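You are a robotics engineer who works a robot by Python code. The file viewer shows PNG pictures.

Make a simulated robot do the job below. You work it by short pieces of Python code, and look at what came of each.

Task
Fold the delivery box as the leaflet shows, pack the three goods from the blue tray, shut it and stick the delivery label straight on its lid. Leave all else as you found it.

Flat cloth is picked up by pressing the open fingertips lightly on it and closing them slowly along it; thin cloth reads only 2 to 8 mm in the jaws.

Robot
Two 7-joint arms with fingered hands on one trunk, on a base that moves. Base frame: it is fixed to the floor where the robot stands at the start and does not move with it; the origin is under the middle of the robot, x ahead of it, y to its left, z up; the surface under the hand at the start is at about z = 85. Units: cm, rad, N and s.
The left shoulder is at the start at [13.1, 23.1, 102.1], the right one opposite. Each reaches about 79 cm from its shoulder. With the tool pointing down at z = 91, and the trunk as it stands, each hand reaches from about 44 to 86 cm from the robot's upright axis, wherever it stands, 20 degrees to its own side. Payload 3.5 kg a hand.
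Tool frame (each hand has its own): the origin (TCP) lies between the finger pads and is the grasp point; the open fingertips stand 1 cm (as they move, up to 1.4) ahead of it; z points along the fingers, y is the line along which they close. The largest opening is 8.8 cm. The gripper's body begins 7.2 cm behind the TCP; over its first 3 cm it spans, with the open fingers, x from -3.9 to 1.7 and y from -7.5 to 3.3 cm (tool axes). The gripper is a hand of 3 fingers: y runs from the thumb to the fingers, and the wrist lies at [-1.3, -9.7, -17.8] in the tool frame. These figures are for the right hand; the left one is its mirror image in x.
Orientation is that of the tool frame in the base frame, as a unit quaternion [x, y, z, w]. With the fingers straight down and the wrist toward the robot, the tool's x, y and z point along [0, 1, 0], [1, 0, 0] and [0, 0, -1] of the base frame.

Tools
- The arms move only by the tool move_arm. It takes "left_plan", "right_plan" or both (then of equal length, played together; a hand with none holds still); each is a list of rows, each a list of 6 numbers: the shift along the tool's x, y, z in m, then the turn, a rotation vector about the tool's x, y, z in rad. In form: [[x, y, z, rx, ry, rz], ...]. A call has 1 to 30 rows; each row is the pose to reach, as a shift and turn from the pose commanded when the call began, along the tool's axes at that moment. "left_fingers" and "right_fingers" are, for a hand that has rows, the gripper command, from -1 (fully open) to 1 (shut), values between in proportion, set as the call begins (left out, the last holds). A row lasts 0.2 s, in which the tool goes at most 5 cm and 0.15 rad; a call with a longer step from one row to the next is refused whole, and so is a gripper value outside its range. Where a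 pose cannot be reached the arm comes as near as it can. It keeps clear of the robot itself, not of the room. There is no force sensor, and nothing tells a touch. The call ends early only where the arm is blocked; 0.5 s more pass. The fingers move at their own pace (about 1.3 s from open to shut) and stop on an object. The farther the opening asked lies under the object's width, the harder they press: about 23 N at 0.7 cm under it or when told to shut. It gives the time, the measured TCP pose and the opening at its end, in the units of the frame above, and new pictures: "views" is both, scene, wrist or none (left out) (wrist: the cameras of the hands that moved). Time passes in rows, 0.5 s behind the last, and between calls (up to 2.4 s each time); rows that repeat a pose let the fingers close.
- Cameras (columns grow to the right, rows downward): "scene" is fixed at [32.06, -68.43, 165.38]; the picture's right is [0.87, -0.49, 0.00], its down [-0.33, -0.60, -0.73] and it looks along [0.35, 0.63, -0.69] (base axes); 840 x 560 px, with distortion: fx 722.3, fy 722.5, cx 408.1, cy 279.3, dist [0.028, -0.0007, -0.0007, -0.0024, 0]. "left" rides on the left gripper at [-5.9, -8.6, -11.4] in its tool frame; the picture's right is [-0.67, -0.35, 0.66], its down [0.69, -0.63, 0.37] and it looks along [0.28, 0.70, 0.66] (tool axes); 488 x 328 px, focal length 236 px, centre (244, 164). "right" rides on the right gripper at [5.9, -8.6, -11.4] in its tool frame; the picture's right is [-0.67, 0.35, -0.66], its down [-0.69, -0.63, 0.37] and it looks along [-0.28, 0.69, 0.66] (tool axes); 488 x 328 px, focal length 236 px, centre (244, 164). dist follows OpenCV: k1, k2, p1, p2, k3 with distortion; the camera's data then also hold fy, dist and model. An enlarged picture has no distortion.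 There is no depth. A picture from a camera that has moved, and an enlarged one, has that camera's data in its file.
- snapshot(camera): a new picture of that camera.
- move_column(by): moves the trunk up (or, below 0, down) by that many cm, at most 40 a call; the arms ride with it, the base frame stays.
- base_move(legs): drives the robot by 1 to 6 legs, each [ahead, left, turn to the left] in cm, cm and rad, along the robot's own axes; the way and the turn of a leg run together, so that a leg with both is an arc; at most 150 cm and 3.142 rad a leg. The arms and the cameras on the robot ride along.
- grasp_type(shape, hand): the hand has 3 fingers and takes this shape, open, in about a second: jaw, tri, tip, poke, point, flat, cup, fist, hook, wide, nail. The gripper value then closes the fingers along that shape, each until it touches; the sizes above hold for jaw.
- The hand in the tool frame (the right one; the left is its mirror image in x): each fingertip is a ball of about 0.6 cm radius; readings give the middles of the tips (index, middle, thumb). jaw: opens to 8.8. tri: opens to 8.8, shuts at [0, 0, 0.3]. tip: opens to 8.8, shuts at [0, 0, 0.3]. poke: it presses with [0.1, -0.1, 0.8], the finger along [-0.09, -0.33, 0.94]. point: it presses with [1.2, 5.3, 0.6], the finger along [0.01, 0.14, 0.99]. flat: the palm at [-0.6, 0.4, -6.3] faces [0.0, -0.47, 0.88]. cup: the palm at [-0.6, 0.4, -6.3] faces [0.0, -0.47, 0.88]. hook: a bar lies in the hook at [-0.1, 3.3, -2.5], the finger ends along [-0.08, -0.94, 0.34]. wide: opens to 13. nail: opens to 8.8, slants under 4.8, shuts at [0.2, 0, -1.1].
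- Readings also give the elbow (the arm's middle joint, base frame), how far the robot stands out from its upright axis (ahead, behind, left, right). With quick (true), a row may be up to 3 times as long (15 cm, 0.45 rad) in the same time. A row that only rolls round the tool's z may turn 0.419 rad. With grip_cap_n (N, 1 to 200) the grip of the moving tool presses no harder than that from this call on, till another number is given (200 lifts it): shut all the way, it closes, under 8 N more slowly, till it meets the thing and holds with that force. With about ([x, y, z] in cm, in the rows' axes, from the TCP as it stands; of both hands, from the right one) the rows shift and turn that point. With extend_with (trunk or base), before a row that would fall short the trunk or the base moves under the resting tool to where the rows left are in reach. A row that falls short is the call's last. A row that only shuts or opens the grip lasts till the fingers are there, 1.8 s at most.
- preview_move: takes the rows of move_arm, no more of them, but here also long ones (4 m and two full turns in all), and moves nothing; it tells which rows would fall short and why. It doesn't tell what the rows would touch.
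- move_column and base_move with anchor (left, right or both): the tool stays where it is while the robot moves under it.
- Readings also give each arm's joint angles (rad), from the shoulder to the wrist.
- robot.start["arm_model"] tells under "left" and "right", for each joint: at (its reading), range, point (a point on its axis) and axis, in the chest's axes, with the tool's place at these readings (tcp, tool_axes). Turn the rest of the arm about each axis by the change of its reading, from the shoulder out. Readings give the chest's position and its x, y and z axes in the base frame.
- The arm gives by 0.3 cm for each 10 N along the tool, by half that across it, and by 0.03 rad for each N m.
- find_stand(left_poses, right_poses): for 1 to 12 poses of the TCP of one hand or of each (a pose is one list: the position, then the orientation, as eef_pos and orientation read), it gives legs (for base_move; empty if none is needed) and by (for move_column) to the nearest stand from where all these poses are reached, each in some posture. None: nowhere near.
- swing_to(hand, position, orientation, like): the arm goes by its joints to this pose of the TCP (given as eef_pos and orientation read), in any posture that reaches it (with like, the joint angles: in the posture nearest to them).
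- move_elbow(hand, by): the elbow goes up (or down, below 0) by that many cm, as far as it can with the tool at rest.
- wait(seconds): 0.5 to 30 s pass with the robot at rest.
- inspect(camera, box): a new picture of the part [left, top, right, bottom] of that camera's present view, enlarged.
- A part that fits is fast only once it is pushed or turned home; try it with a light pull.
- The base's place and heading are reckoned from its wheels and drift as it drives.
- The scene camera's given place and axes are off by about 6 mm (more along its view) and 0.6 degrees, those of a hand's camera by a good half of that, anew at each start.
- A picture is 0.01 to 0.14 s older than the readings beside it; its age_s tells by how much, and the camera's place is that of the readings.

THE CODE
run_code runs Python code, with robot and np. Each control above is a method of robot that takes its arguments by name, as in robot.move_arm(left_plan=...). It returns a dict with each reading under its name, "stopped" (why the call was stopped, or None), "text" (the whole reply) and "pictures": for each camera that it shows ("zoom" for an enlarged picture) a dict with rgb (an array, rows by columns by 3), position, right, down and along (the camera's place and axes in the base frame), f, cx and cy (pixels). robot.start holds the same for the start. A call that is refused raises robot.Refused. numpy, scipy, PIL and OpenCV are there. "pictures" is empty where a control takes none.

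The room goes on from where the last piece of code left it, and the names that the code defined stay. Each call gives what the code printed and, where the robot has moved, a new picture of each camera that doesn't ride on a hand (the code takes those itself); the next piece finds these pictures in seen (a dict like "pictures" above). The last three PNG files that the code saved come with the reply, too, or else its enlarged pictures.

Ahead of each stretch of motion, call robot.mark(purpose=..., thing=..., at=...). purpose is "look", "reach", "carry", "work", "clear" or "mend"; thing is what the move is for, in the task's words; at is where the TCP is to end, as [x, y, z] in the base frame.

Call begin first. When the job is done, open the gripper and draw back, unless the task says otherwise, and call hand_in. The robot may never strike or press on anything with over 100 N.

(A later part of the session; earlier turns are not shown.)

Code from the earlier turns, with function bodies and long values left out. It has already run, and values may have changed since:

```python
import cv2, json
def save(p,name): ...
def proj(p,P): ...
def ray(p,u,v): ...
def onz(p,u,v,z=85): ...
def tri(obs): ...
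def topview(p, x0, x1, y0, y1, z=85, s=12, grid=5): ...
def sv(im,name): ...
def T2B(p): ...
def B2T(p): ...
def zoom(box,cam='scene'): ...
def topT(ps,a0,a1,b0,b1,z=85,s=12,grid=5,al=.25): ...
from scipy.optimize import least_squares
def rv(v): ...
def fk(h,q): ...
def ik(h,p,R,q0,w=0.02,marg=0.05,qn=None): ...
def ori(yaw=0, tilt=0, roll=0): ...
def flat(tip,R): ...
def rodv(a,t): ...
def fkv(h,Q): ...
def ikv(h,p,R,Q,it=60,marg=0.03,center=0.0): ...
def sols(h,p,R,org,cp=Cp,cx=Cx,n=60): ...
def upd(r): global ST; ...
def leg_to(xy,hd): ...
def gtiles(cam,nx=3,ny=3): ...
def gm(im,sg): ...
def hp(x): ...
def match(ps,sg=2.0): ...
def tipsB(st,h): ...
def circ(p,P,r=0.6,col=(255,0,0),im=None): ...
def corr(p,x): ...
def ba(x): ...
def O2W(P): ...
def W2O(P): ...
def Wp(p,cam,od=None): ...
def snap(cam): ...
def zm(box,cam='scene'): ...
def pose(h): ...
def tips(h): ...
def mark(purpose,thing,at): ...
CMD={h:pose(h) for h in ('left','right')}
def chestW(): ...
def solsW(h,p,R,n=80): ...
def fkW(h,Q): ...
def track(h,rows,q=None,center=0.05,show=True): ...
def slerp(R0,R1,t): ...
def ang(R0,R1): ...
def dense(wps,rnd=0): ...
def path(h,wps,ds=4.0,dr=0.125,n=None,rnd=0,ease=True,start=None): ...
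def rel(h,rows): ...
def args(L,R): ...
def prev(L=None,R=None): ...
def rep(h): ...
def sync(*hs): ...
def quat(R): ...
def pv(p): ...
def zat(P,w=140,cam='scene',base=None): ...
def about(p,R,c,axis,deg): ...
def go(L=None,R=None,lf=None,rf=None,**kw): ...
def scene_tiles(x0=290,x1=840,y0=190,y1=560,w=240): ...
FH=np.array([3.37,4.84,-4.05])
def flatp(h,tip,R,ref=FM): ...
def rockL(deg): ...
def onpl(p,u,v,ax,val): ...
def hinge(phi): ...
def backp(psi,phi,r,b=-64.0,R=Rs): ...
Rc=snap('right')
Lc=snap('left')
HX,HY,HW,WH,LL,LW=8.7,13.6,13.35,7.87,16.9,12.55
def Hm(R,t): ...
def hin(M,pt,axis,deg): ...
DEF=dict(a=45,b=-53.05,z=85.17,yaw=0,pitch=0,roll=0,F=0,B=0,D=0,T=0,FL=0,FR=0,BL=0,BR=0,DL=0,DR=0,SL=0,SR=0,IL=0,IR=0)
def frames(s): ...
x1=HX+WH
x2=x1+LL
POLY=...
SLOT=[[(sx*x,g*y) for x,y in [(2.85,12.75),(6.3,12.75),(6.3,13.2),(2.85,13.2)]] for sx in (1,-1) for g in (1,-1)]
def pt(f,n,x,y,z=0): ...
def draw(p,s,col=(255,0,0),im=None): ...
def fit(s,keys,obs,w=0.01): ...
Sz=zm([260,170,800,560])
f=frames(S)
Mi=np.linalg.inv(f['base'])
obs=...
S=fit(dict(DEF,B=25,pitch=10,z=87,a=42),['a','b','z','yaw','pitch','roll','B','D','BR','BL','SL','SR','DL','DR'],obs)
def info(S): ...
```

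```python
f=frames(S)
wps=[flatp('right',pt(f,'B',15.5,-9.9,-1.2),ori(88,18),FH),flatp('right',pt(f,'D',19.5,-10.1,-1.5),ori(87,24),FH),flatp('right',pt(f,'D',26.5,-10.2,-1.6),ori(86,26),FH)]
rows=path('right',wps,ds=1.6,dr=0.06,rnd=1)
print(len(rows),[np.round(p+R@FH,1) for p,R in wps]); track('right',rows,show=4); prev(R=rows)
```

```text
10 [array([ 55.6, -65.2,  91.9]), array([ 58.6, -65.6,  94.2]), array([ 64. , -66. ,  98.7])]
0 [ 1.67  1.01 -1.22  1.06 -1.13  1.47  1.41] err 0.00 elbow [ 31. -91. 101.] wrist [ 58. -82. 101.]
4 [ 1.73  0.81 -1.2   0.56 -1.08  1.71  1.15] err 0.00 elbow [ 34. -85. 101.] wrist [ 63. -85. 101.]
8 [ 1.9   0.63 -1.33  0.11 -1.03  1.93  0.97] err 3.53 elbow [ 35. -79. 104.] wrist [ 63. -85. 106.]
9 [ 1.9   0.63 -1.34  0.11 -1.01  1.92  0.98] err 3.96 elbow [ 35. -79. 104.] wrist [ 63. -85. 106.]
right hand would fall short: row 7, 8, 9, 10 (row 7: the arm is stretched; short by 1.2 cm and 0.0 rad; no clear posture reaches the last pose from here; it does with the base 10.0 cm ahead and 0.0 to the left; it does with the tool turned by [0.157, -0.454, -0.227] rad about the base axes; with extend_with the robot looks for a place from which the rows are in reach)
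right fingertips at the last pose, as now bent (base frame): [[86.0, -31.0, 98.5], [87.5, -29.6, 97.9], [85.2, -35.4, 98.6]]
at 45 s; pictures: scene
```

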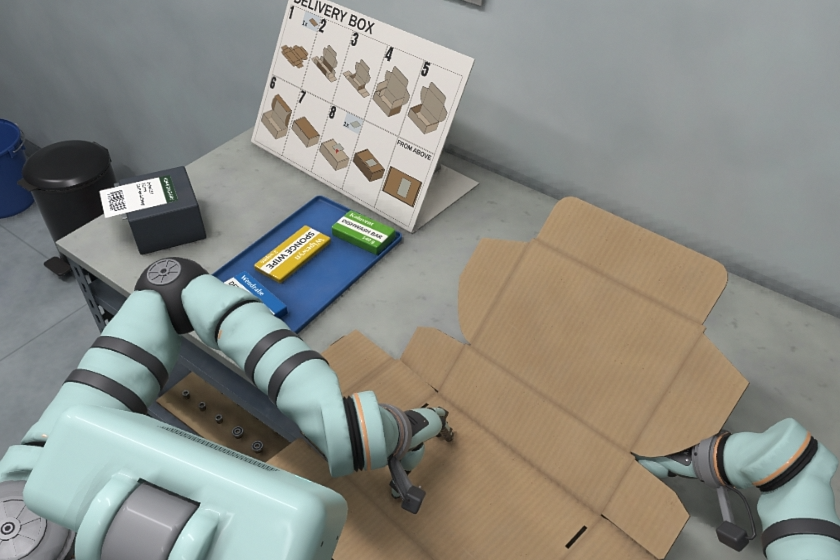

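```python
r=upd(robot.wait(seconds=2)); rep('left'); rep('right')
Sz=zm([260,170,800,560]); Rc=snap('right'); Lc=snap('left'); save(Sz,'a.png')
def big(p,k=2): return cv2.resize(p['rgb'] if isinstance(p,dict) else p,None,fx=k,fy=k,interpolation=cv2.INTER_CUBIC)
sv(big(Lc),'b.png'); sv(big(Rc),'c.png')
```

```text
left tcp [ 42.39 -47.43  86.67] off [ 0.03 -0.43  0.89] rot [ 0.1 -0.7  0.2] w 7.7 q [ 1.87  0.87 -1.26  2.2   1.69 -2.02  2.39] elbow [ 33. -17. 105.]
   tips [[47.4, -47.97, 86.63], [47.3, -46.56, 86.46], [37.6, -47.56, 86.34]] tool [[-0.55, 5.01, 0.19], [0.86, 4.91, 0.36], [-0.11, -4.8, 0.18]]
right tcp [ 56.39 -68.48  85.53] off [-0.22  0.02 -0.16] rot [ 0.4 -0.1 -0.1] w 0.03 q [ 1.66  1.06 -1.22  1.15 -1.14  1.43  1.46] elbow [ 30. -92. 101.]
   tips [[55.38, -60.95, 89.38], [57.19, -60.23, 88.79], [53.84, -64.61, 90.54]] tool [[1.01, 8.18, -2.15], [-0.8, 8.75, -1.41], [2.54, 4.85, -4.07]]
at 49 s; pictures: scene, a.png, b.png, c.png
```

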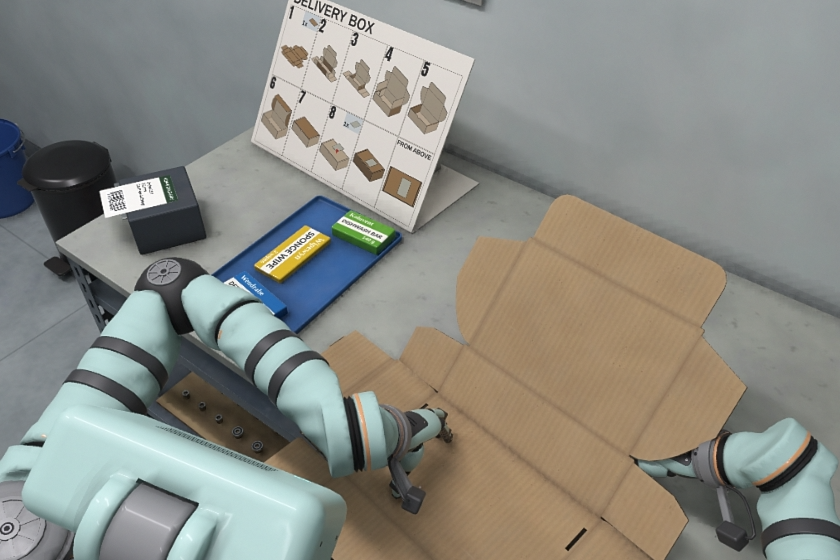

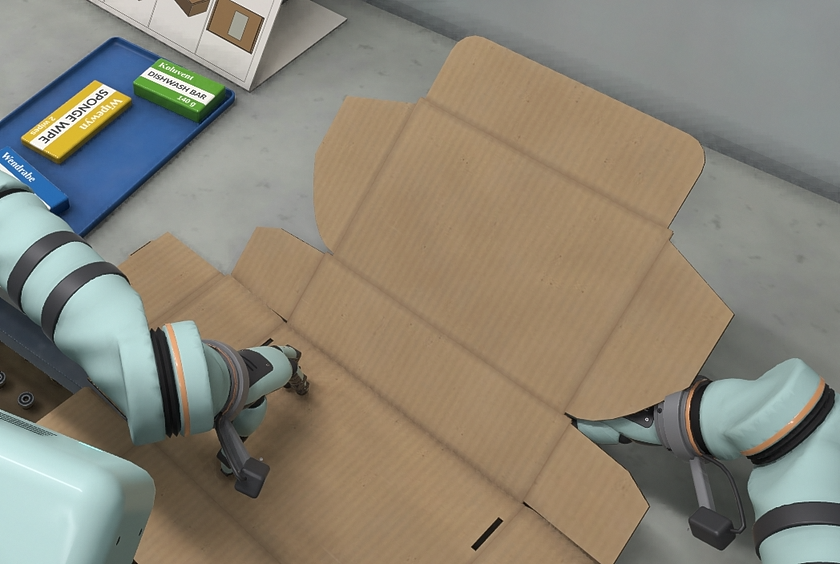

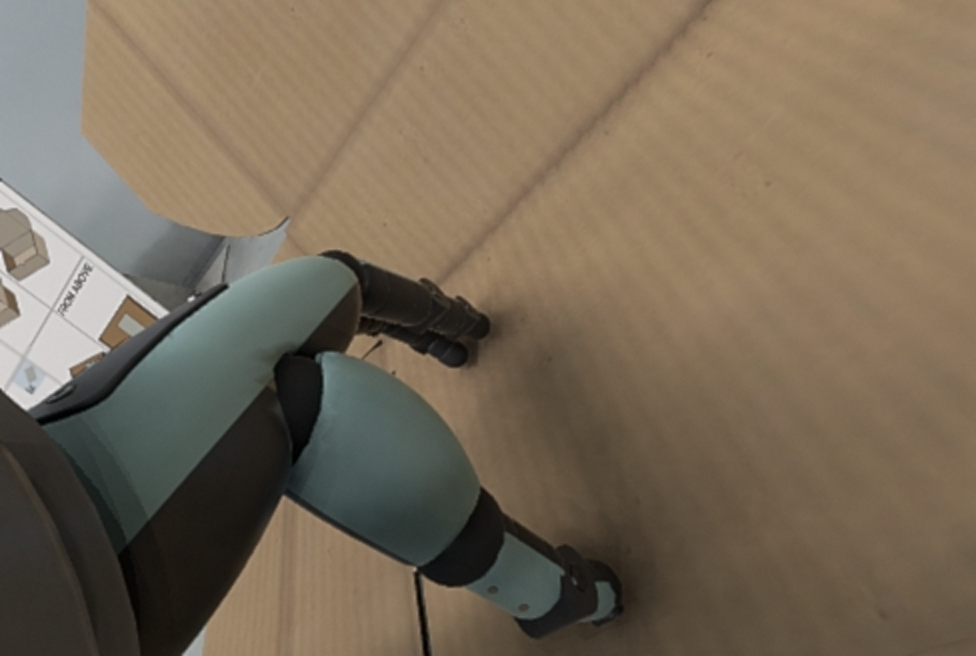

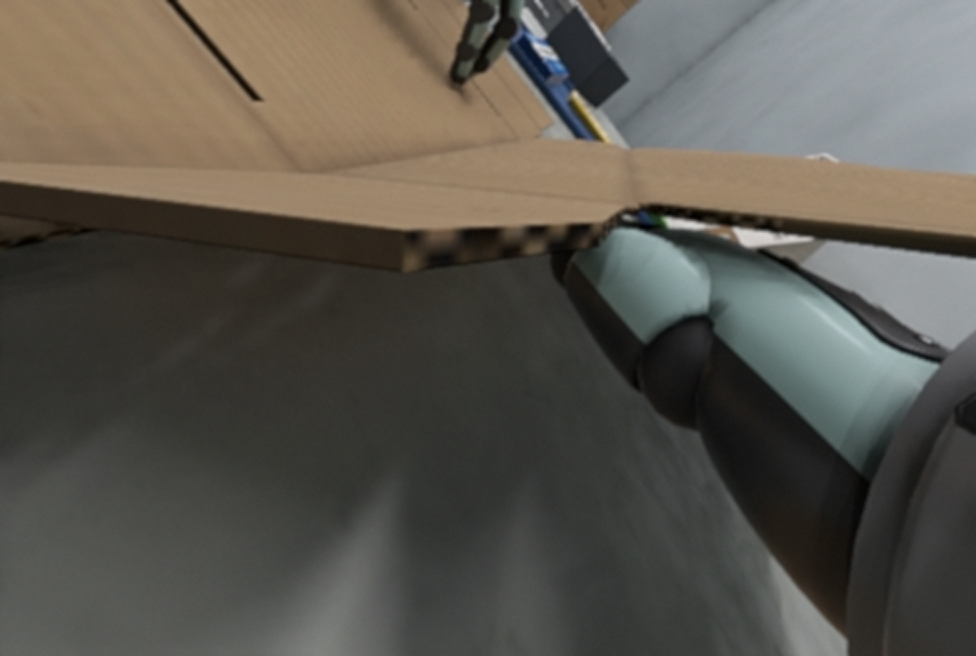

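```python
obs=[(Sz,'base',HX,HW,287,321),(Sz,'base',HX,-HW,524,502),(Sz,'D',x1,LW,332,254),(Sz,'D',x1,-LW,565,412),(Sz,'D',x2,LW,424,97),(Sz,'D',x2,-LW,672,231),
(Sz,'DR',30.3,-19.55,734,315),(Sz,'DL',30.3,19.55,345,96),(Sz,'BR',14.8,-21.5,649,506),(Sz,'BL',14.8,21.5,257,227),(Sz,'SL',8.8,21.65,221,272),(Sz,'IL',8.05,30,168,233),
(Sz,'base',6.3,-12.97,500,519),(Sz,'base',2.85,-12.97,473,549),
(Lc,'D',x1,LW,289/2,217/2),(Lc,'DL',30.3,19.55,82/2,128/2),(Lc,'DL',23.9,19.55,148/2,208/2),(Rc,'base',6.3,-12.97,258/2,100/2),(Rc,'D',x1,-LW,638/2,206/2),(Rc,'BR',14.8,-21.5,405/2,231/2)]
S=fit(S,['a','b','z','yaw','pitch','roll','B','D','BR','BL','SL','DL','DR'],obs); info(S)
sv(draw(Sz,S),'a.png'); sv(np.hstack([draw(Lc,S),draw(Rc,S)]),'b.png')
```

```text
{'a': 42.35, 'b': -53.85, 'z': 86.42, 'yaw': -9.02, 'pitch': 0.75, 'roll': -4.14, 'B': 45.98, 'D': -2.88, 'BR': 7.19, 'BL': -1.49, 'SL': 3.65, 'DL': 3.19, 'DR': -28.88} res mm [2.1 2.  1.4 2.7 0.8 2.6 2.  2.6 0.3 1.7 6.2 1.7 0.5 0.4 0.5 0.3 0.4 1.2 0.8 1.8]
corner (-8.7, 13.6) [ 35.898 -39.088  85.319]
corner (-8.7, -13.6) [ 31.618 -65.877  87.284]
corner (8.7, 13.6) [ 53.081 -41.816  85.546]
corner (8.7, -13.6) [ 48.802 -68.605  87.511]
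left in base [[4.07, 6.57, 0.64], [3.75, 7.96, 0.57], [-5.68, 5.45, 0.4]]
right in base [[14.02, -5.16, 2.42], [15.69, -4.13, 1.87], [13.09, -9.09, 3.31]]
right in B [[14.13, -5.16, -2.14], [14.9, -4.13, -3.72], [14.13, -9.09, -0.86]]
at 49 s; pictures: a.png, b.png
```

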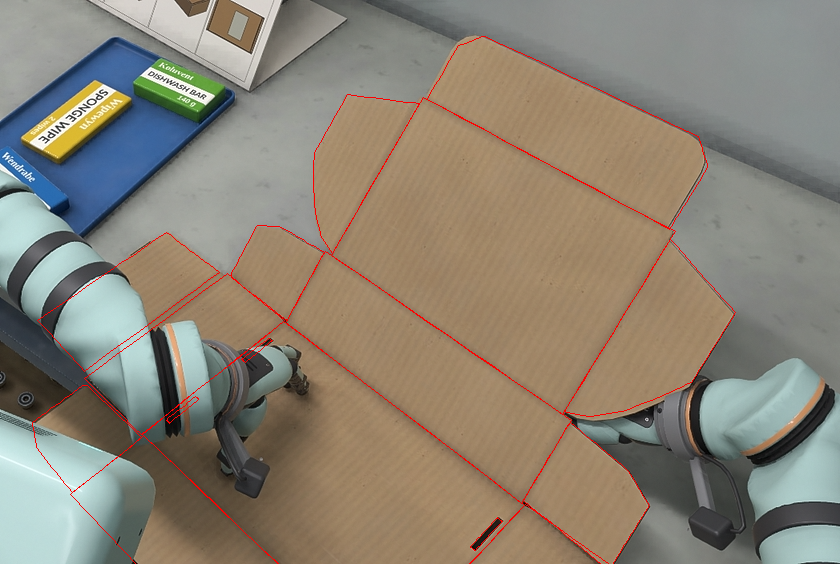

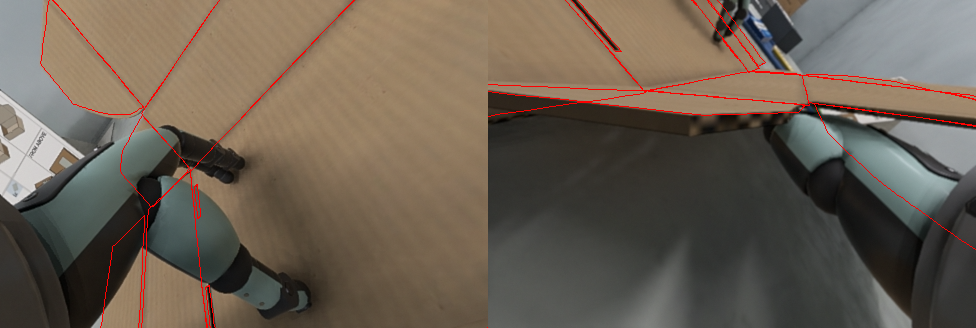

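```python
S['DR']=0; f=frames(S)
FH2=np.array([3.0,4.85,-4.05])
wps=[flatp('right',pt(f,'B',16,-9.6,-1.3),ori(86,18),FH2),flatp('right',pt(f,'D',19.5,-10.0,-1.9),ori(84,23),FH2),flatp('right',pt(f,'D',23,-10.1,-2.2),ori(83,25),FH2)]
rows=path('right',wps,ds=1.4,dr=0.06,rnd=1)
print(len(rows),[np.round(p+R@FH2,1) for p,R in wps]); t=track('right',rows,show=4)
RL=ori(0,-2.5); plh=np.array([47.3,-46.3,85.25])-RL@np.array([0.9,5.0,0.3])
if max(e for q,e,_ in t)<0.1:
    mark('mend','back wall of the delivery box',rows[-1][0])
    go(L=path('left',[(plh,RL)],n=len(rows)),R=rows)
    Sz=zm([260,170,800,560]); Rc=snap('right'); Lc=snap('left'); save(Sz,'a.png'); sv(big(Lc),'b.png'); sv(big(Rc),'c.png')
```

```text
8 [array([ 55.4, -65.3,  91.6]), array([ 58.2, -66. ,  93.6]), array([ 60.9, -66.4,  95.8])]
0 [ 1.66  1.03 -1.22  1.1  -1.13  1.44  1.44] err 0.00 elbow [ 31. -92. 101.] wrist [ 58. -82. 101.]
4 [ 1.66  0.94 -1.15  0.83 -1.05  1.52  1.32] err 0.00 elbow [ 32. -89. 101.] wrist [ 61. -85. 101.]
7 [ 1.75  0.8  -1.19  0.49 -1.07  1.7   1.17] err 0.00 elbow [ 34. -85. 102.] wrist [ 63. -86. 102.]
left tcp [ 42.23 -47.6   86.42] off [-0.09 -0.4   0.65] rot [ 0.3 -1.2  0. ] w 8.64 q [ 1.86  0.86 -1.26  2.16  1.73 -2.    2.35] elbow [ 34. -18. 105.]
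   tips [[47.23, -48.15, 86.12], [47.15, -46.64, 86.0], [37.25, -47.59, 86.42]] tool [[-0.55, 5.01, 0.19], [0.96, 4.93, 0.31], [0.02, -4.98, 0.11]]
right tcp [ 63.78 -69.4   90.18] off [ 0.27 -0.    0.07] rot [ 0.4  0.2 -0.1] w 0.03 q [ 1.75  0.83 -1.17  0.55 -1.07  1.68  1.2 ] elbow [ 34. -86. 101.]
   tips [[63.6, -62.85, 95.63], [65.7, -62.17, 95.62], [61.51, -66.3, 95.88]] tool [[1.01, 8.18, -2.15], [-0.99, 9.03, -1.75], [2.66, 4.96, -3.95]]
at 52 s; pictures: scene, a.png, b.png, c.png
```

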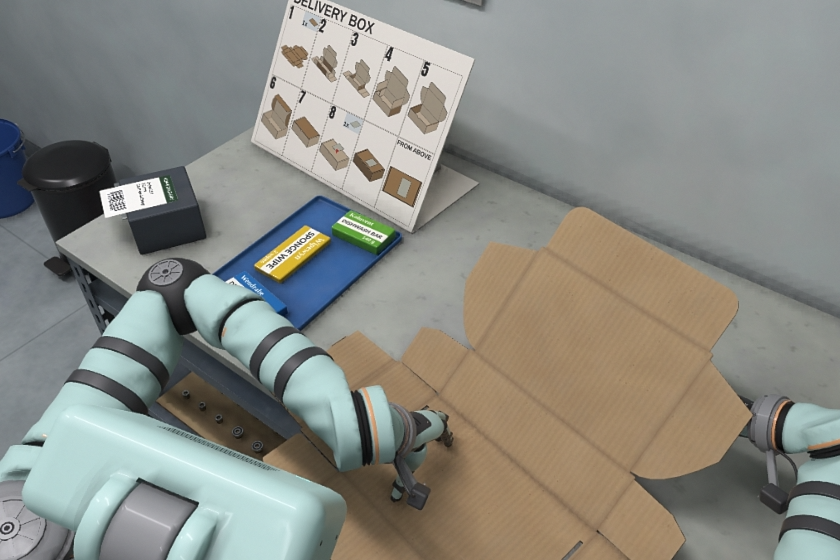

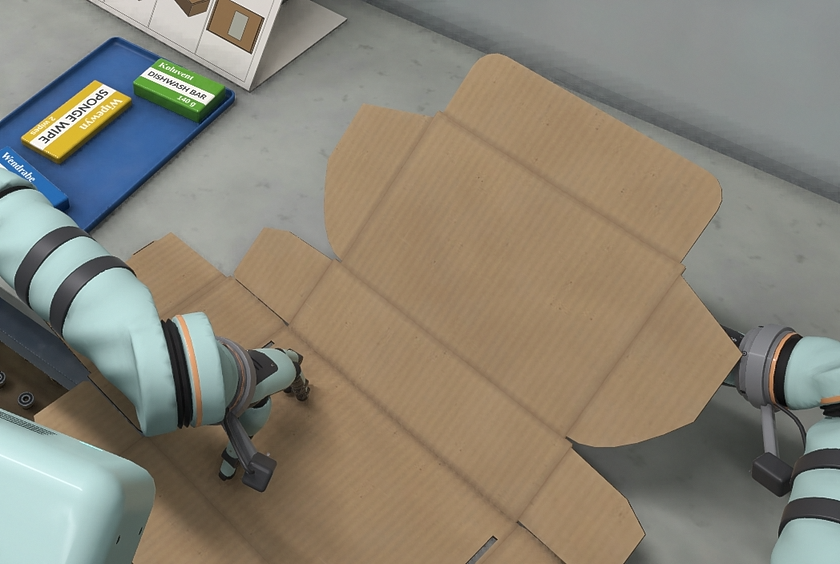

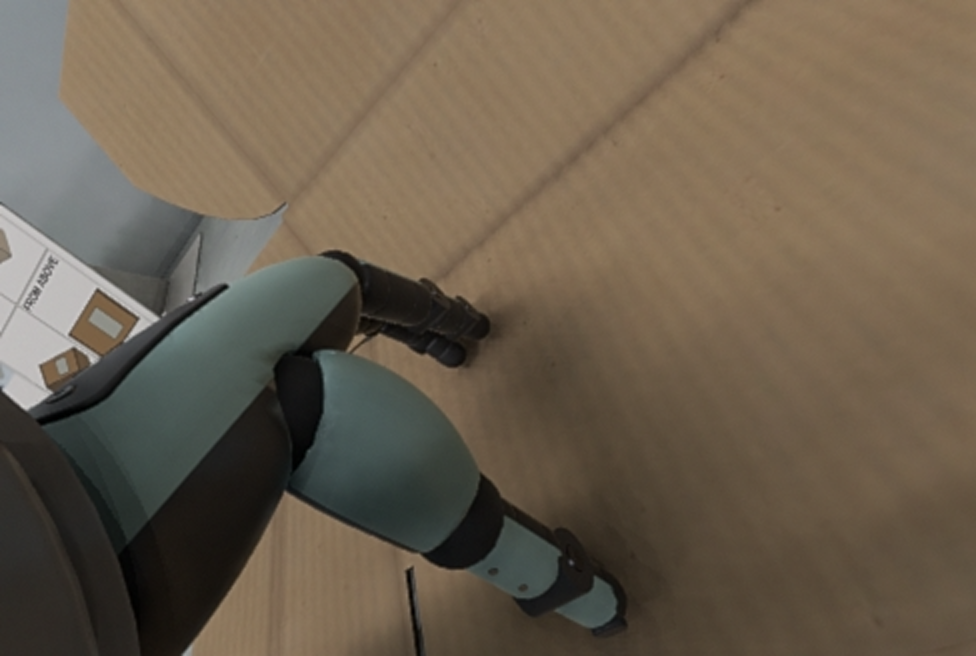

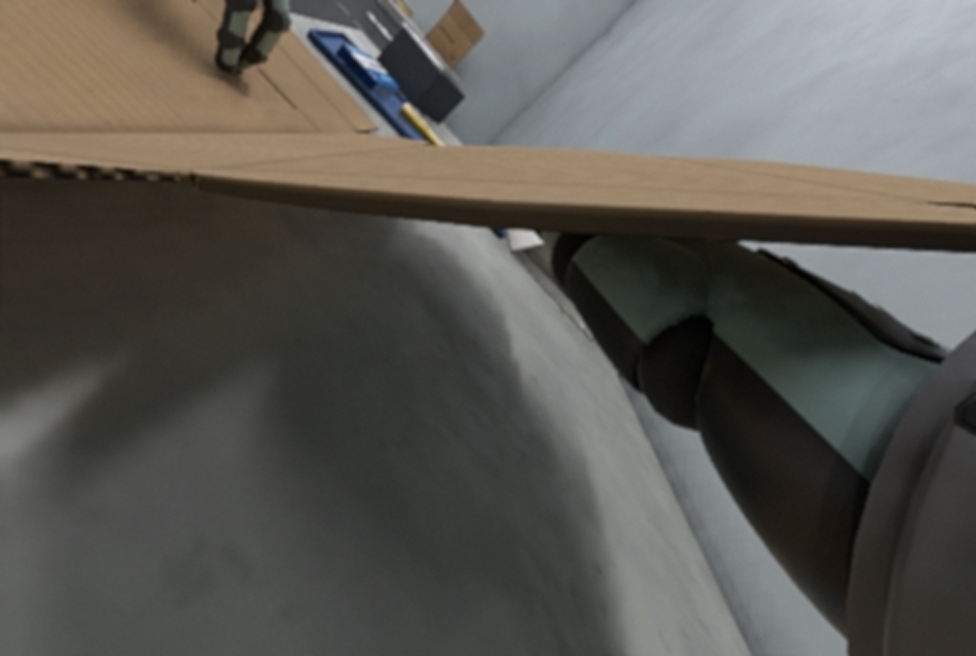

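```python
obs=[(Sz,'base',HX,HW,290,325),(Sz,'base',HX,-HW,518,521),(Sz,'D',x1,LW,340,261),(Sz,'D',x1,-LW,565,437),(Sz,'D',x2,LW,439,111),(Sz,'D',x2,-LW,686,269),
(Sz,'DR',30.3,-19.55,742,351),(Sz,'DL',30.3,19.55,364,103),(Sz,'BR',14.8,-21.5,646,535),(Sz,'BL',14.8,21.5,266,228),(Sz,'SL',8.8,21.65,225,274),(Sz,'IL',8.05,30,173,232),
(Sz,'base',6.3,-12.97,494,538),(Lc,'base',-HX,HW,411/2,567/2),
(Lc,'D',x1,LW,286/2,204/2),(Lc,'DL',30.3,19.55,60/2,98/2),(Lc,'DL',23.9,19.55,132/2,183/2),(Rc,'base',6.3,12.97,295/2,108/2),(Rc,'IL',8.05,30,377/2,130/2)]
S=fit(dict(S,z=85.17,roll=0,pitch=0,SL=0),['a','b','z','yaw','pitch','roll','B','D','BR','BL','DL'],obs); info(S)
print((np.linalg.inv(frames(S)['D'])@np.c_[tips('right'),np.ones(3)].T).T)
sv(draw(Sz,S),'a.png'); sv(np.hstack([draw(Lc,S),draw(Rc,S)]),'b.png')
```

```text
{'a': 42.29, 'b': -53.97, 'z': 85.58, 'yaw': -9.69, 'pitch': -3.22, 'roll': 0.23, 'B': 48.52, 'D': -2.23, 'BR': 6.32, 'BL': -5.25, 'DL': 1.86} res mm [ 2.4  0.7  2.3  1.3  0.6  2.4  2.8  1.3  1.   1.   5.1  3.4  1.8 62.9  0.7  2.4  0.8  2.8  3.2]
corner (-8.7, 13.6) [ 36.02  -39.102  86.117]
corner (-8.7, -13.6) [ 31.435 -65.912  86.01 ]
corner (8.7, 13.6) [ 53.145 -42.027  85.141]
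corner (8.7, -13.6) [ 48.559 -68.837  85.034]
left in base [[3.86, 6.57, 0.73], [3.53, 8.04, 0.6], [-6.08, 5.45, 0.48]]
right in base [[21.91, -5.12, 11.32], [23.86, -4.09, 11.42], [20.41, -8.87, 11.51]]
right in B [[25.93, -5.12, -2.4], [27.29, -4.09, -3.79], [25.08, -8.87, -1.15]]
[[26.014 -5.123 -2.029  1.   ]
 [27.434 -4.093 -3.372  1.   ]
 [25.12  -8.875 -0.821  1.   ]]
at 52 s; pictures: a.png, b.png
```

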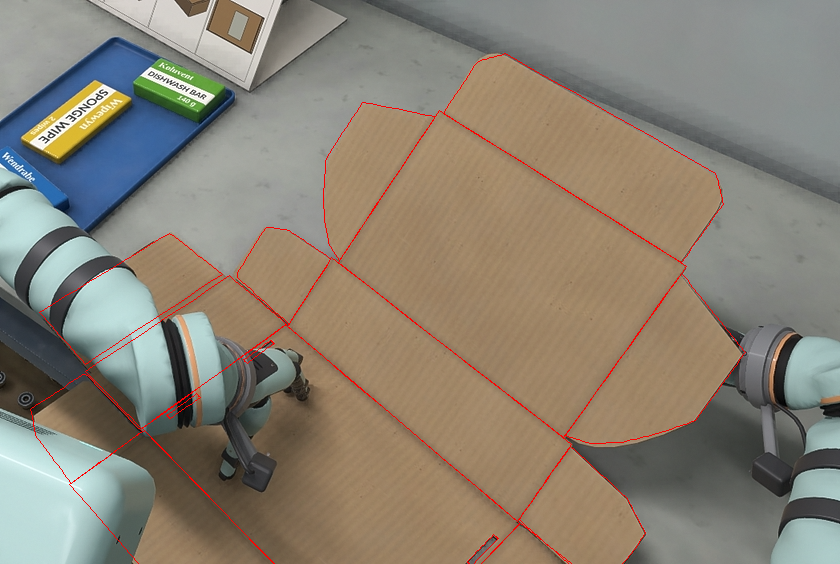

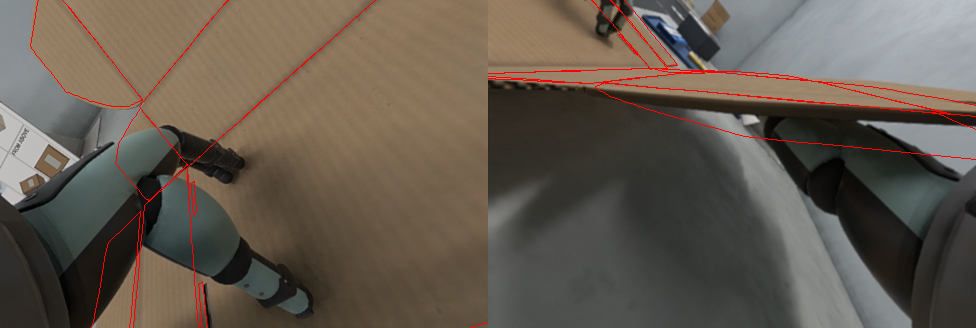

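```python
obs[13]=(Lc,'base',-2.85,12.97,411/2,567/2)
S=fit(dict(S,z=85.17,roll=0,pitch=0,SL=0),['a','b','yaw','B','D','BR','BL','DL'],obs)
FH2=np.array([2.7,4.9,-4.0]); Rb=ori(83,25)
def lidp(B,x=25.1,y=-9.4,z=-0.85,R=Rb): return flatp('right',pt(frames(dict(S,B=B,D=0)),'D',x,y,z),R,FH2)
print(lidp(S['B'])[0],CMD['right'][0])
rows=[lidp(b) for b in np.r_[np.arange(50,95,5.0),93,96,96]]
mark('work','back wall of the delivery box',rows[-1][0])
go(R=rows)
Lc=snap('left'); Sz=zm([260,170,800,560]); sv(draw(Sz,dict(S,B=96,D=0)),'a.png'); sv(big(draw(Lc,dict(S,B=96,D=0))),'b.png')
```

```text
{'a': 42.2, 'b': -53.92, 'yaw': -9.87, 'B': 44.73, 'D': -1.82, 'BR': 5.62, 'BL': -5.14, 'DL': 2.58} res mm [2.7 1.2 2.3 1.5 0.5 2.6 2.5 1.5 1.2 0.8 4.9 3.5 0.7 1.3 0.8 2.2 1.  2.4 2.8]
[ 63.576 -69.83   90.411] [ 63.512 -69.397  90.114]
right tcp [ 50.62 -67.39  95.91] off [-0.03  0.19  0.04] rot [-0.1  0.3 -0.3] w 0.03 q [ 1.62  1.35 -1.06  1.58 -0.91  1.17  1.78] elbow [ 25. -98. 105.]
   tips [[50.47, -60.8, 101.3], [52.58, -60.12, 101.29], [48.37, -64.29, 101.7]] tool [[1.01, 8.18, -2.15], [-0.99, 9.03, -1.75], [2.65, 4.96, -4.07]]
at 54 s; pictures: scene, a.png, b.png
```

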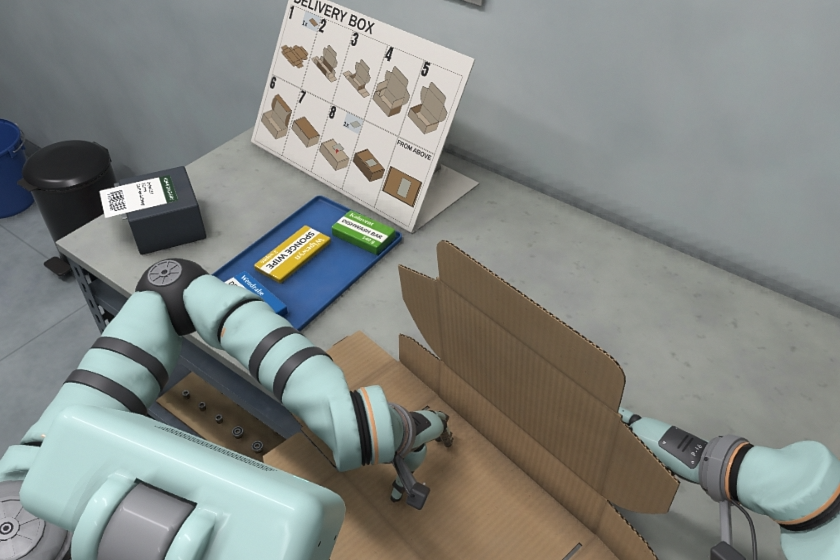

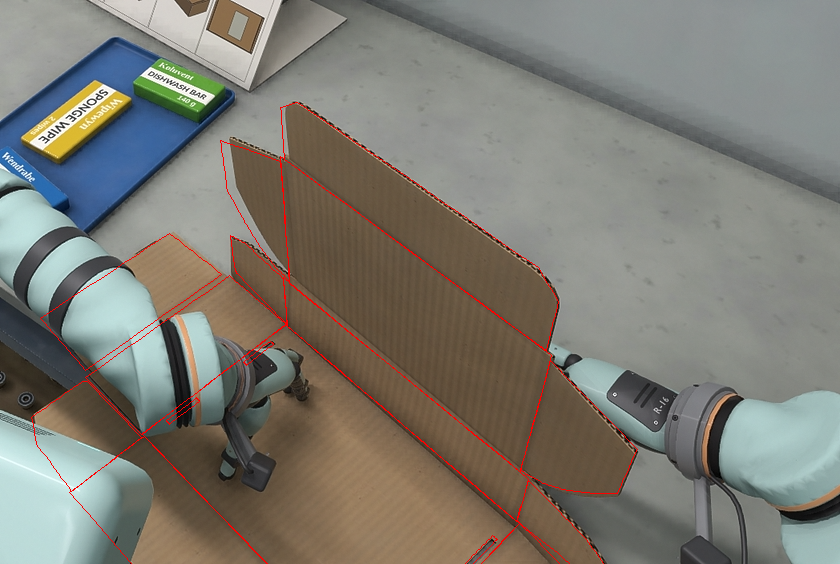

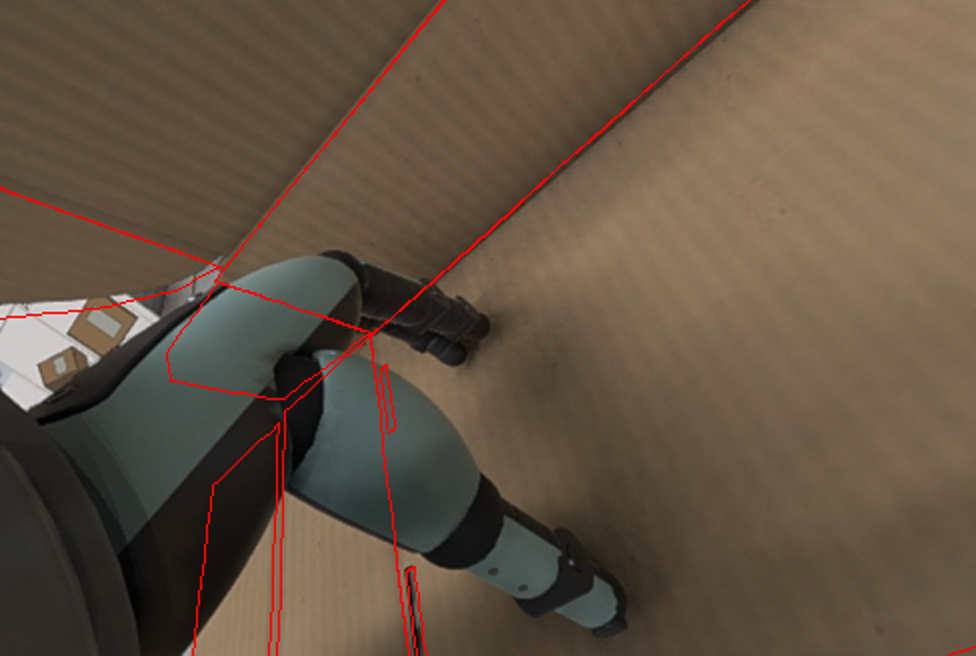

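```python
rows=[lidp(b) for b in (92,86,80,74,70)]
mark('clear','back wall of the delivery box',rows[-1][0])
go(R=rows)
Lc=snap('left'); Rc=snap('right'); Sz=zm([260,170,800,560]); save(Sz,'a.png'); sv(big(Lc),'b.png'); sv(big(Rc),'c.png')
```

```text
right tcp [ 57.82 -68.85  94.52] off [-0.   -0.02 -0.07] rot [-0.1  0.1 -0.2] w 0.03 q [ 1.69  1.13 -1.11  1.14 -0.98  1.4   1.55] elbow [ 29. -93. 103.]
   tips [[57.65, -62.25, 99.91], [59.75, -61.57, 99.9], [55.37, -65.64, 100.22]] tool [[1.01, 8.18, -2.15], [-0.99, 9.03, -1.75], [2.84, 5.0, -3.96]]
at 57 s; pictures: scene, a.png, b.png, c.png
```

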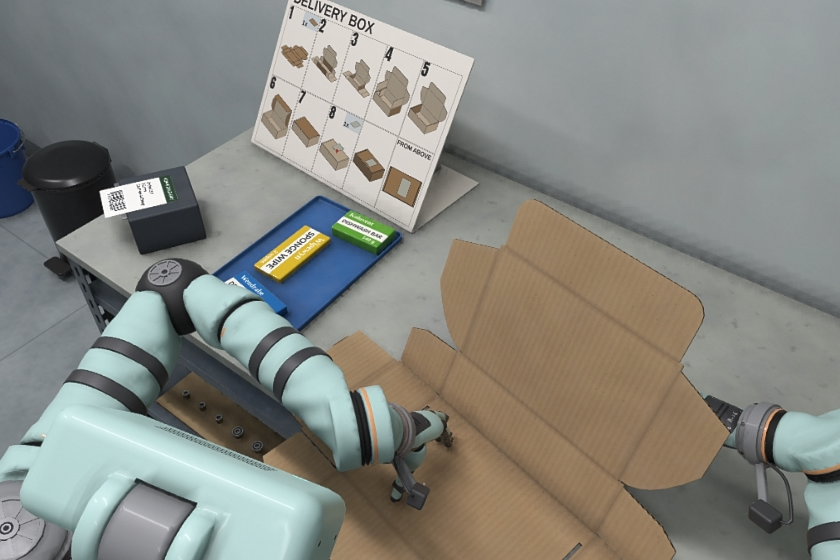

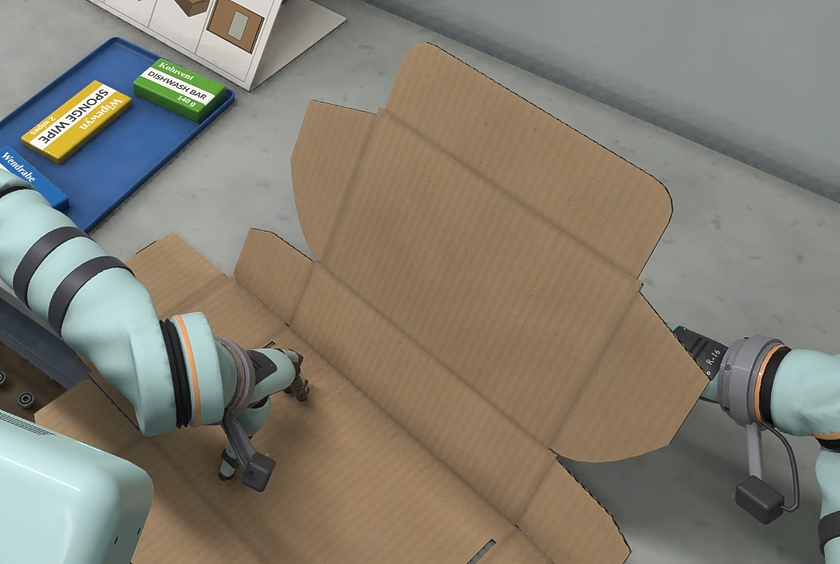

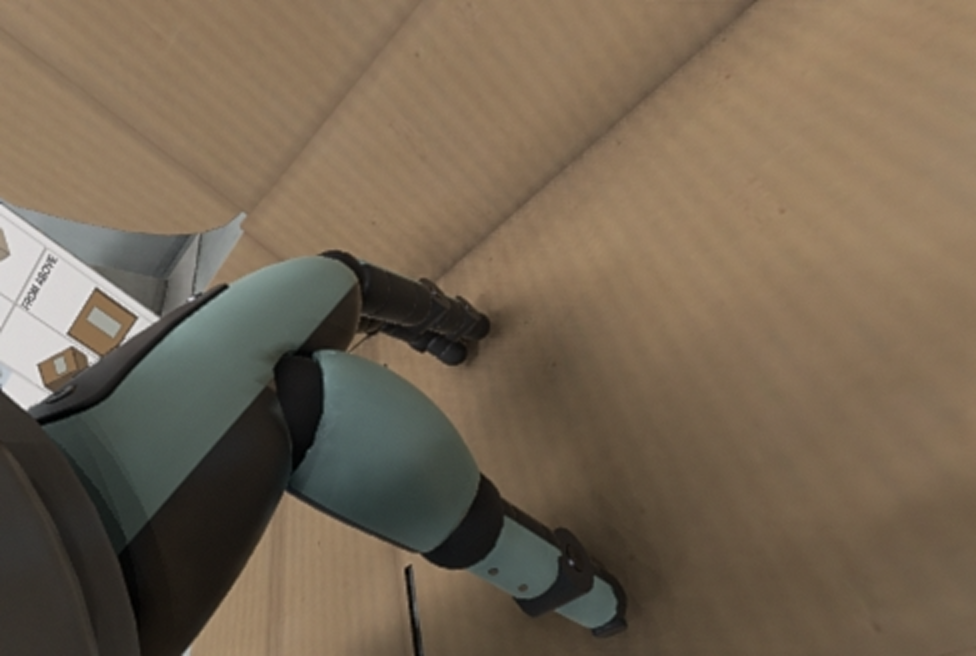

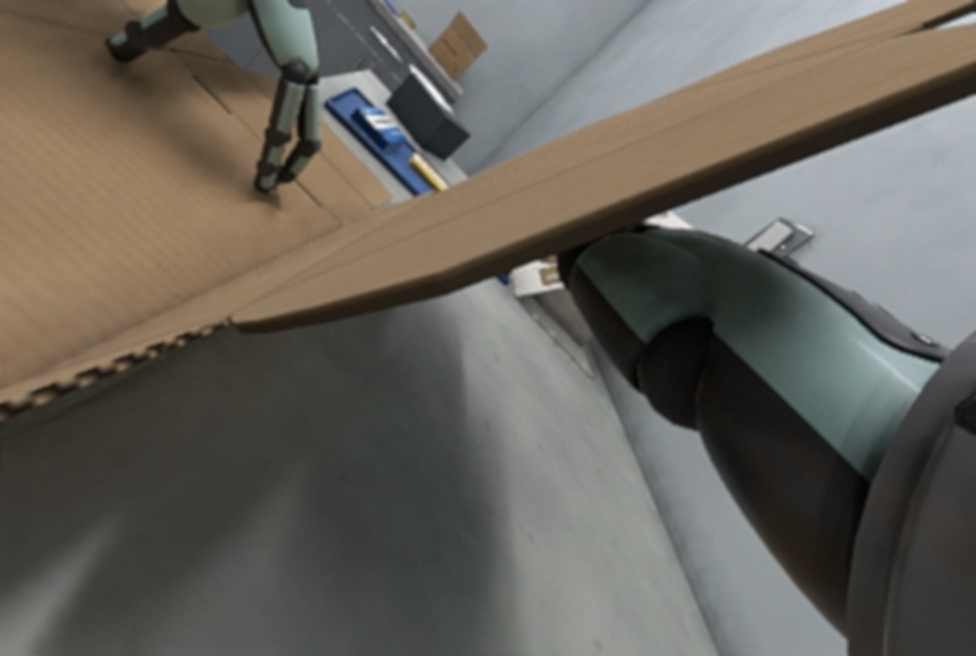

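```python
def inF(S,h,n): return np.round((np.linalg.inv(frames(S)[n])@np.c_[tips(h),np.ones(3)].T).T[:,:3],2)
obs=[(Sz,'base',HX,HW,289,325),(Sz,'base',HX,-HW,517,526),(Sz,'D',x1,LW,319,263),(Sz,'D',x1,-LW,550,450),(Sz,'D',x2,LW,381,108),(Sz,'D',x2,-LW,643,282),
(Sz,'DR',30.3,-19.55,711,380),(Sz,'DL',30.3,19.55,310,100),(Sz,'SL',8.8,21.65,225,274),(Sz,'IL',8.05,30,175,232),
(Sz,'base',6.3,-12.97,492,541),(Lc,'base',-2.85,12.97,409/2,565/2),(Lc,'D',x1,LW,246/2,214/2),(Rc,'base',6.3,12.97,322/2,205/2),(Rc,'D',x1,-LW,230/2,320/2)]
S=fit(dict(S,B=70),['a','b','yaw','B','D'],obs); print(inF(S,'right','D'))
sv(draw(Sz,S),'a.png')
```

```text
{'a': 42.07, 'b': -53.86, 'yaw': -10.97, 'B': 67.46, 'D': 2.89} res mm [1.4 1.6 3.4 1.8 1.4 0.5 1.  1.6 7.6 1.2 0.5 0.9 1.2 3.9 6.7]
[[25.34 -5.28 -2.36]
 [25.99 -4.21 -4.19]
 [25.1  -9.04 -0.76]]
at 57 s; pictures: a.png
```

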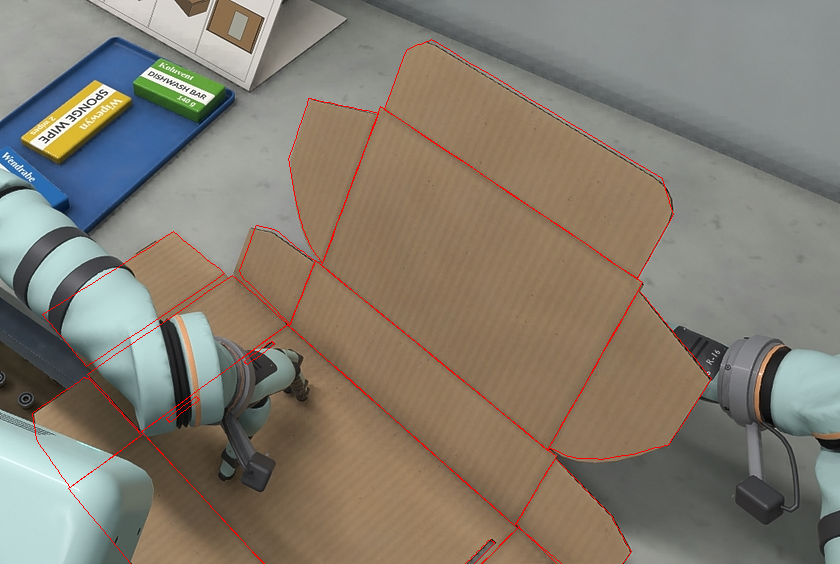

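```python
rows=[lidp(b,x=24) for b in (65,59,53,48,45)]
t=track('right',rows,show=5)
go(R=rows)
Lc=snap('left'); Rc=snap('right'); Sz=zm([260,170,800,560]); save(Sz,'a.png'); sv(big(Lc),'b.png'); sv(big(Rc),'c.png')
```

```text
0 [ 1.67  1.1  -1.12  1.08 -0.98  1.42  1.49] err 0.00 elbow [ 30. -93. 103.] wrist [ 58. -85. 105.]
4 [ 1.71  0.89 -1.18  0.66 -1.03  1.61  1.24] err 0.00 elbow [ 33. -88. 101.] wrist [ 62. -86. 102.]
right tcp [ 62.3  -69.98  89.64] off [-0.07 -0.01 -0.05] rot [-0.   0.1 -0.2] w 0.03 q [ 1.7   0.92 -1.17  0.72 -1.02  1.58  1.27] elbow [ 33. -88. 101.]
   tips [[62.13, -63.4, 95.04], [64.24, -62.72, 95.03], [59.15, -66.91, 95.3]] tool [[1.01, 8.18, -2.15], [-0.99, 9.03, -1.75], [3.53, 4.79, -4.01]]
at 59 s; pictures: scene, a.png, b.png, c.png
```

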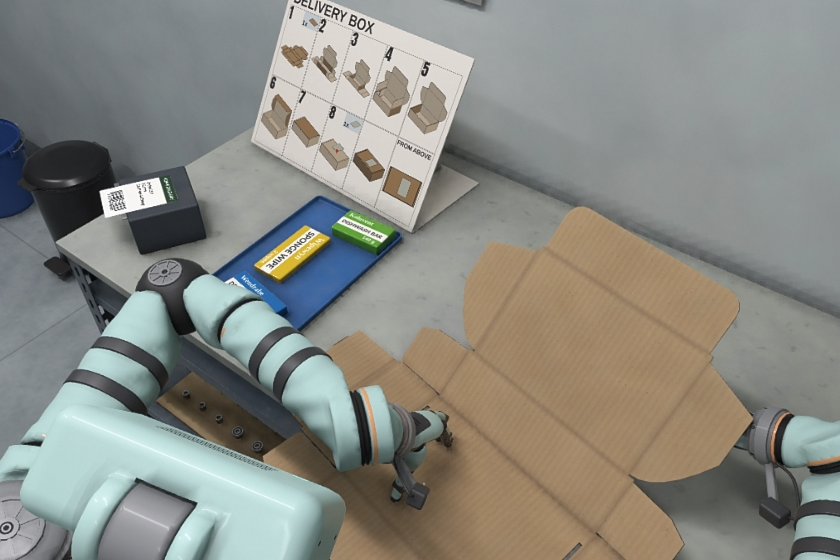

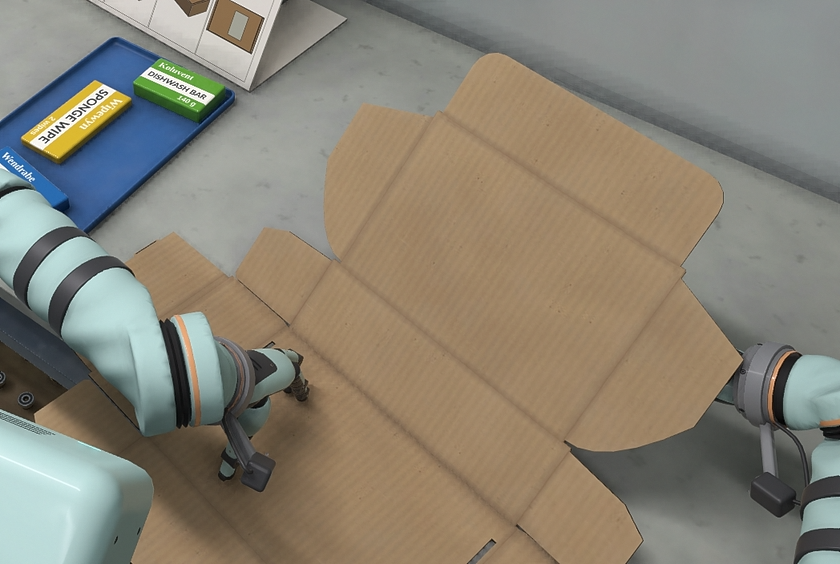

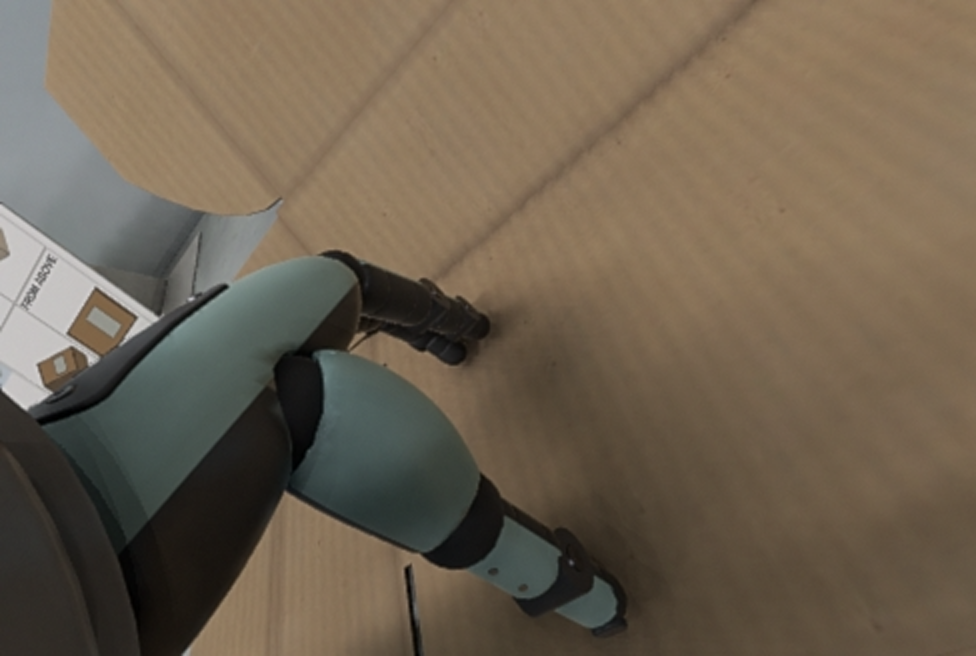

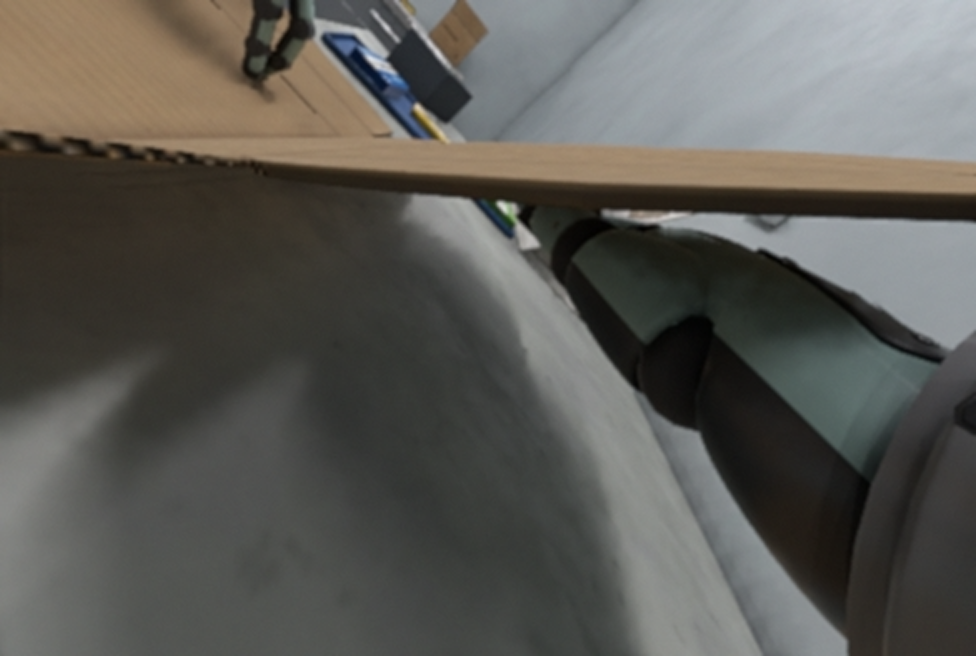

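```python
S['B']=44; S['D']=0; f=frames(S)
edge=pt(f,'IR',-8.15,-26.5); print(edge, pt(f,'FR',-9.25,-21.5))
Rpeg=ori(84,-7)
W=[flatp('right',[63.2,-65,92.5],ori(82,22)),flatp('right',[60,-79.8,92],ori(72,14)),flatp('right',[47,-81.5,91.5],ori(75,8)),flatp('right',[27.5,-78.3,90],ori(82,-5)),flatp('right',[26.8,-77.3,83.8],Rpeg)]
rows=path('right',W,rnd=2,ds=4); t=track('right',rows,show=2)
W2=[flatp('right',[35.2,-79.5,83.8],ori(88,-7))]
t=track('right',path('right',W2,start=W[-1]),q=t[-1][0],show=2); prev(R=rows)
```

```text
[ 29.031 -78.301  85.895] [ 28.899 -73.203  85.17 ]
0 [ 1.67  0.96 -1.18  0.75 -1.03  1.57  1.26] err 0.00 elbow [ 32. -89. 101.] wrist [ 61. -88. 101.]
2 [ 1.61  1.16 -1.18  0.92 -1.05  1.53  1.32] err 0.00 elbow [ 28. -95. 102.] wrist [ 57. -94. 102.]
4 [ 1.57  1.33 -1.2   0.98 -1.07  1.56  1.32] err 0.00 elbow [ 25. -98. 103.] wrist [  54. -100.  103.]
6 [ 1.47  1.61 -1.17  1.37 -1.01  1.45  1.4 ] err 0.00 elbow [  18. -102.  105.] wrist [  47. -101.  104.]
8 [ 1.39  1.86 -1.16  1.7  -0.96  1.37  1.42] err 0.00 elbow [  11. -104.  109.] wrist [  40. -101.  105.]
10 [ 1.36  2.1  -1.16  2.01 -0.94  1.3   1.45] err 0.00 elbow [   5. -103.  112.] wrist [ 33. -98. 107.]
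12 [ 1.36  2.34 -1.19  2.29 -0.95  1.25  1.43] err 0.00 elbow [  -1. -101.  115.] wrist [ 26. -95. 107.]
14 [ 1.29  2.27 -1.27  2.37 -1.03  1.06  1.49] err 0.00 elbow [   1. -102.  114.] wrist [ 25. -94. 102.]
0 [ 1.28  2.21 -1.24  2.3  -1.04  1.1   1.49] err 0.00 elbow [   2. -102.  114.] wrist [ 27. -94. 102.]
2 [ 1.27  2.01 -1.16  2.06 -1.13  1.25  1.44] err 0.00 elbow [   7. -104.  111.] wrist [ 34. -96. 102.]
3 [ 1.27  1.97 -1.14  2.01 -1.15  1.29  1.42] err 0.00 elbow [   8. -104.  110.] wrist [ 35. -96. 102.]
every row is in reach
right fingertips at the last pose, as now bent (base frame): [[53.4, -61.4, 84.5], [55.0, -60.1, 83.9], [51.9, -65.2, 86.7]]
at 59 s; pictures: scene
```

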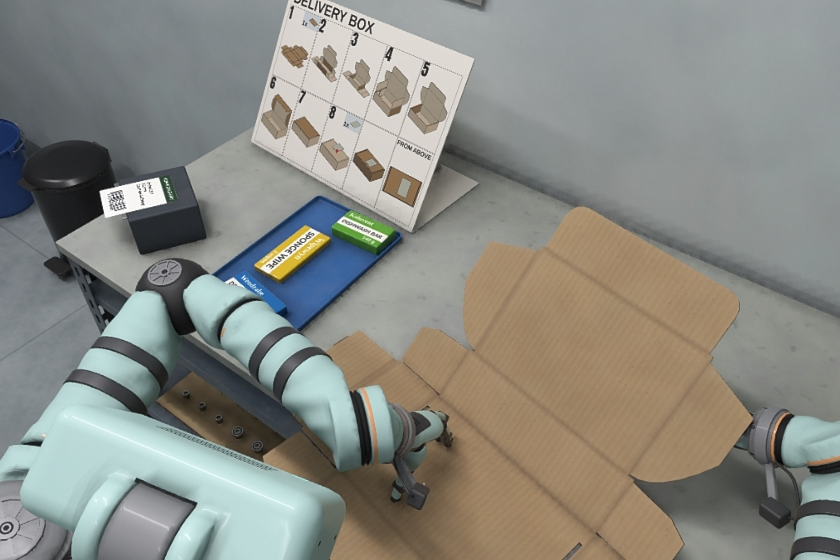

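```python
W[-1]=flatp('right',[26.8,-76.8,83.8],Rpeg); W[-2]=flatp('right',[27.2,-77.8,90],ori(82,-5))
rows=path('right',W,rnd=2,ds=4)
mark('mend','delivery box blank',W[-1][0])
go(R=rows)
Lc=snap('left'); Rc=snap('right'); Sz=zm([260,170,800,560]); sv(draw(Sz,S),'a.png'); sv(big(Lc),'b.png'); sv(big(draw(Rc,S)),'c.png')
```

```text
right tcp [ 24.92 -85.73  83.42] off [-0.02 -0.03  0.14] rot [-0.   0.1 -0.1] w 0.03 q [ 1.34  2.28 -1.29  2.39 -1.04  1.07  1.52] elbow [   0. -102.  114.]
   tips [[24.81, -77.29, 84.55], [26.88, -76.71, 84.05], [22.1, -80.13, 86.86]] tool [[1.01, 8.18, -2.15], [-0.99, 9.03, -1.75], [3.41, 4.81, -4.06]]
at 63 s; pictures: scene, a.png, b.png, c.png
```

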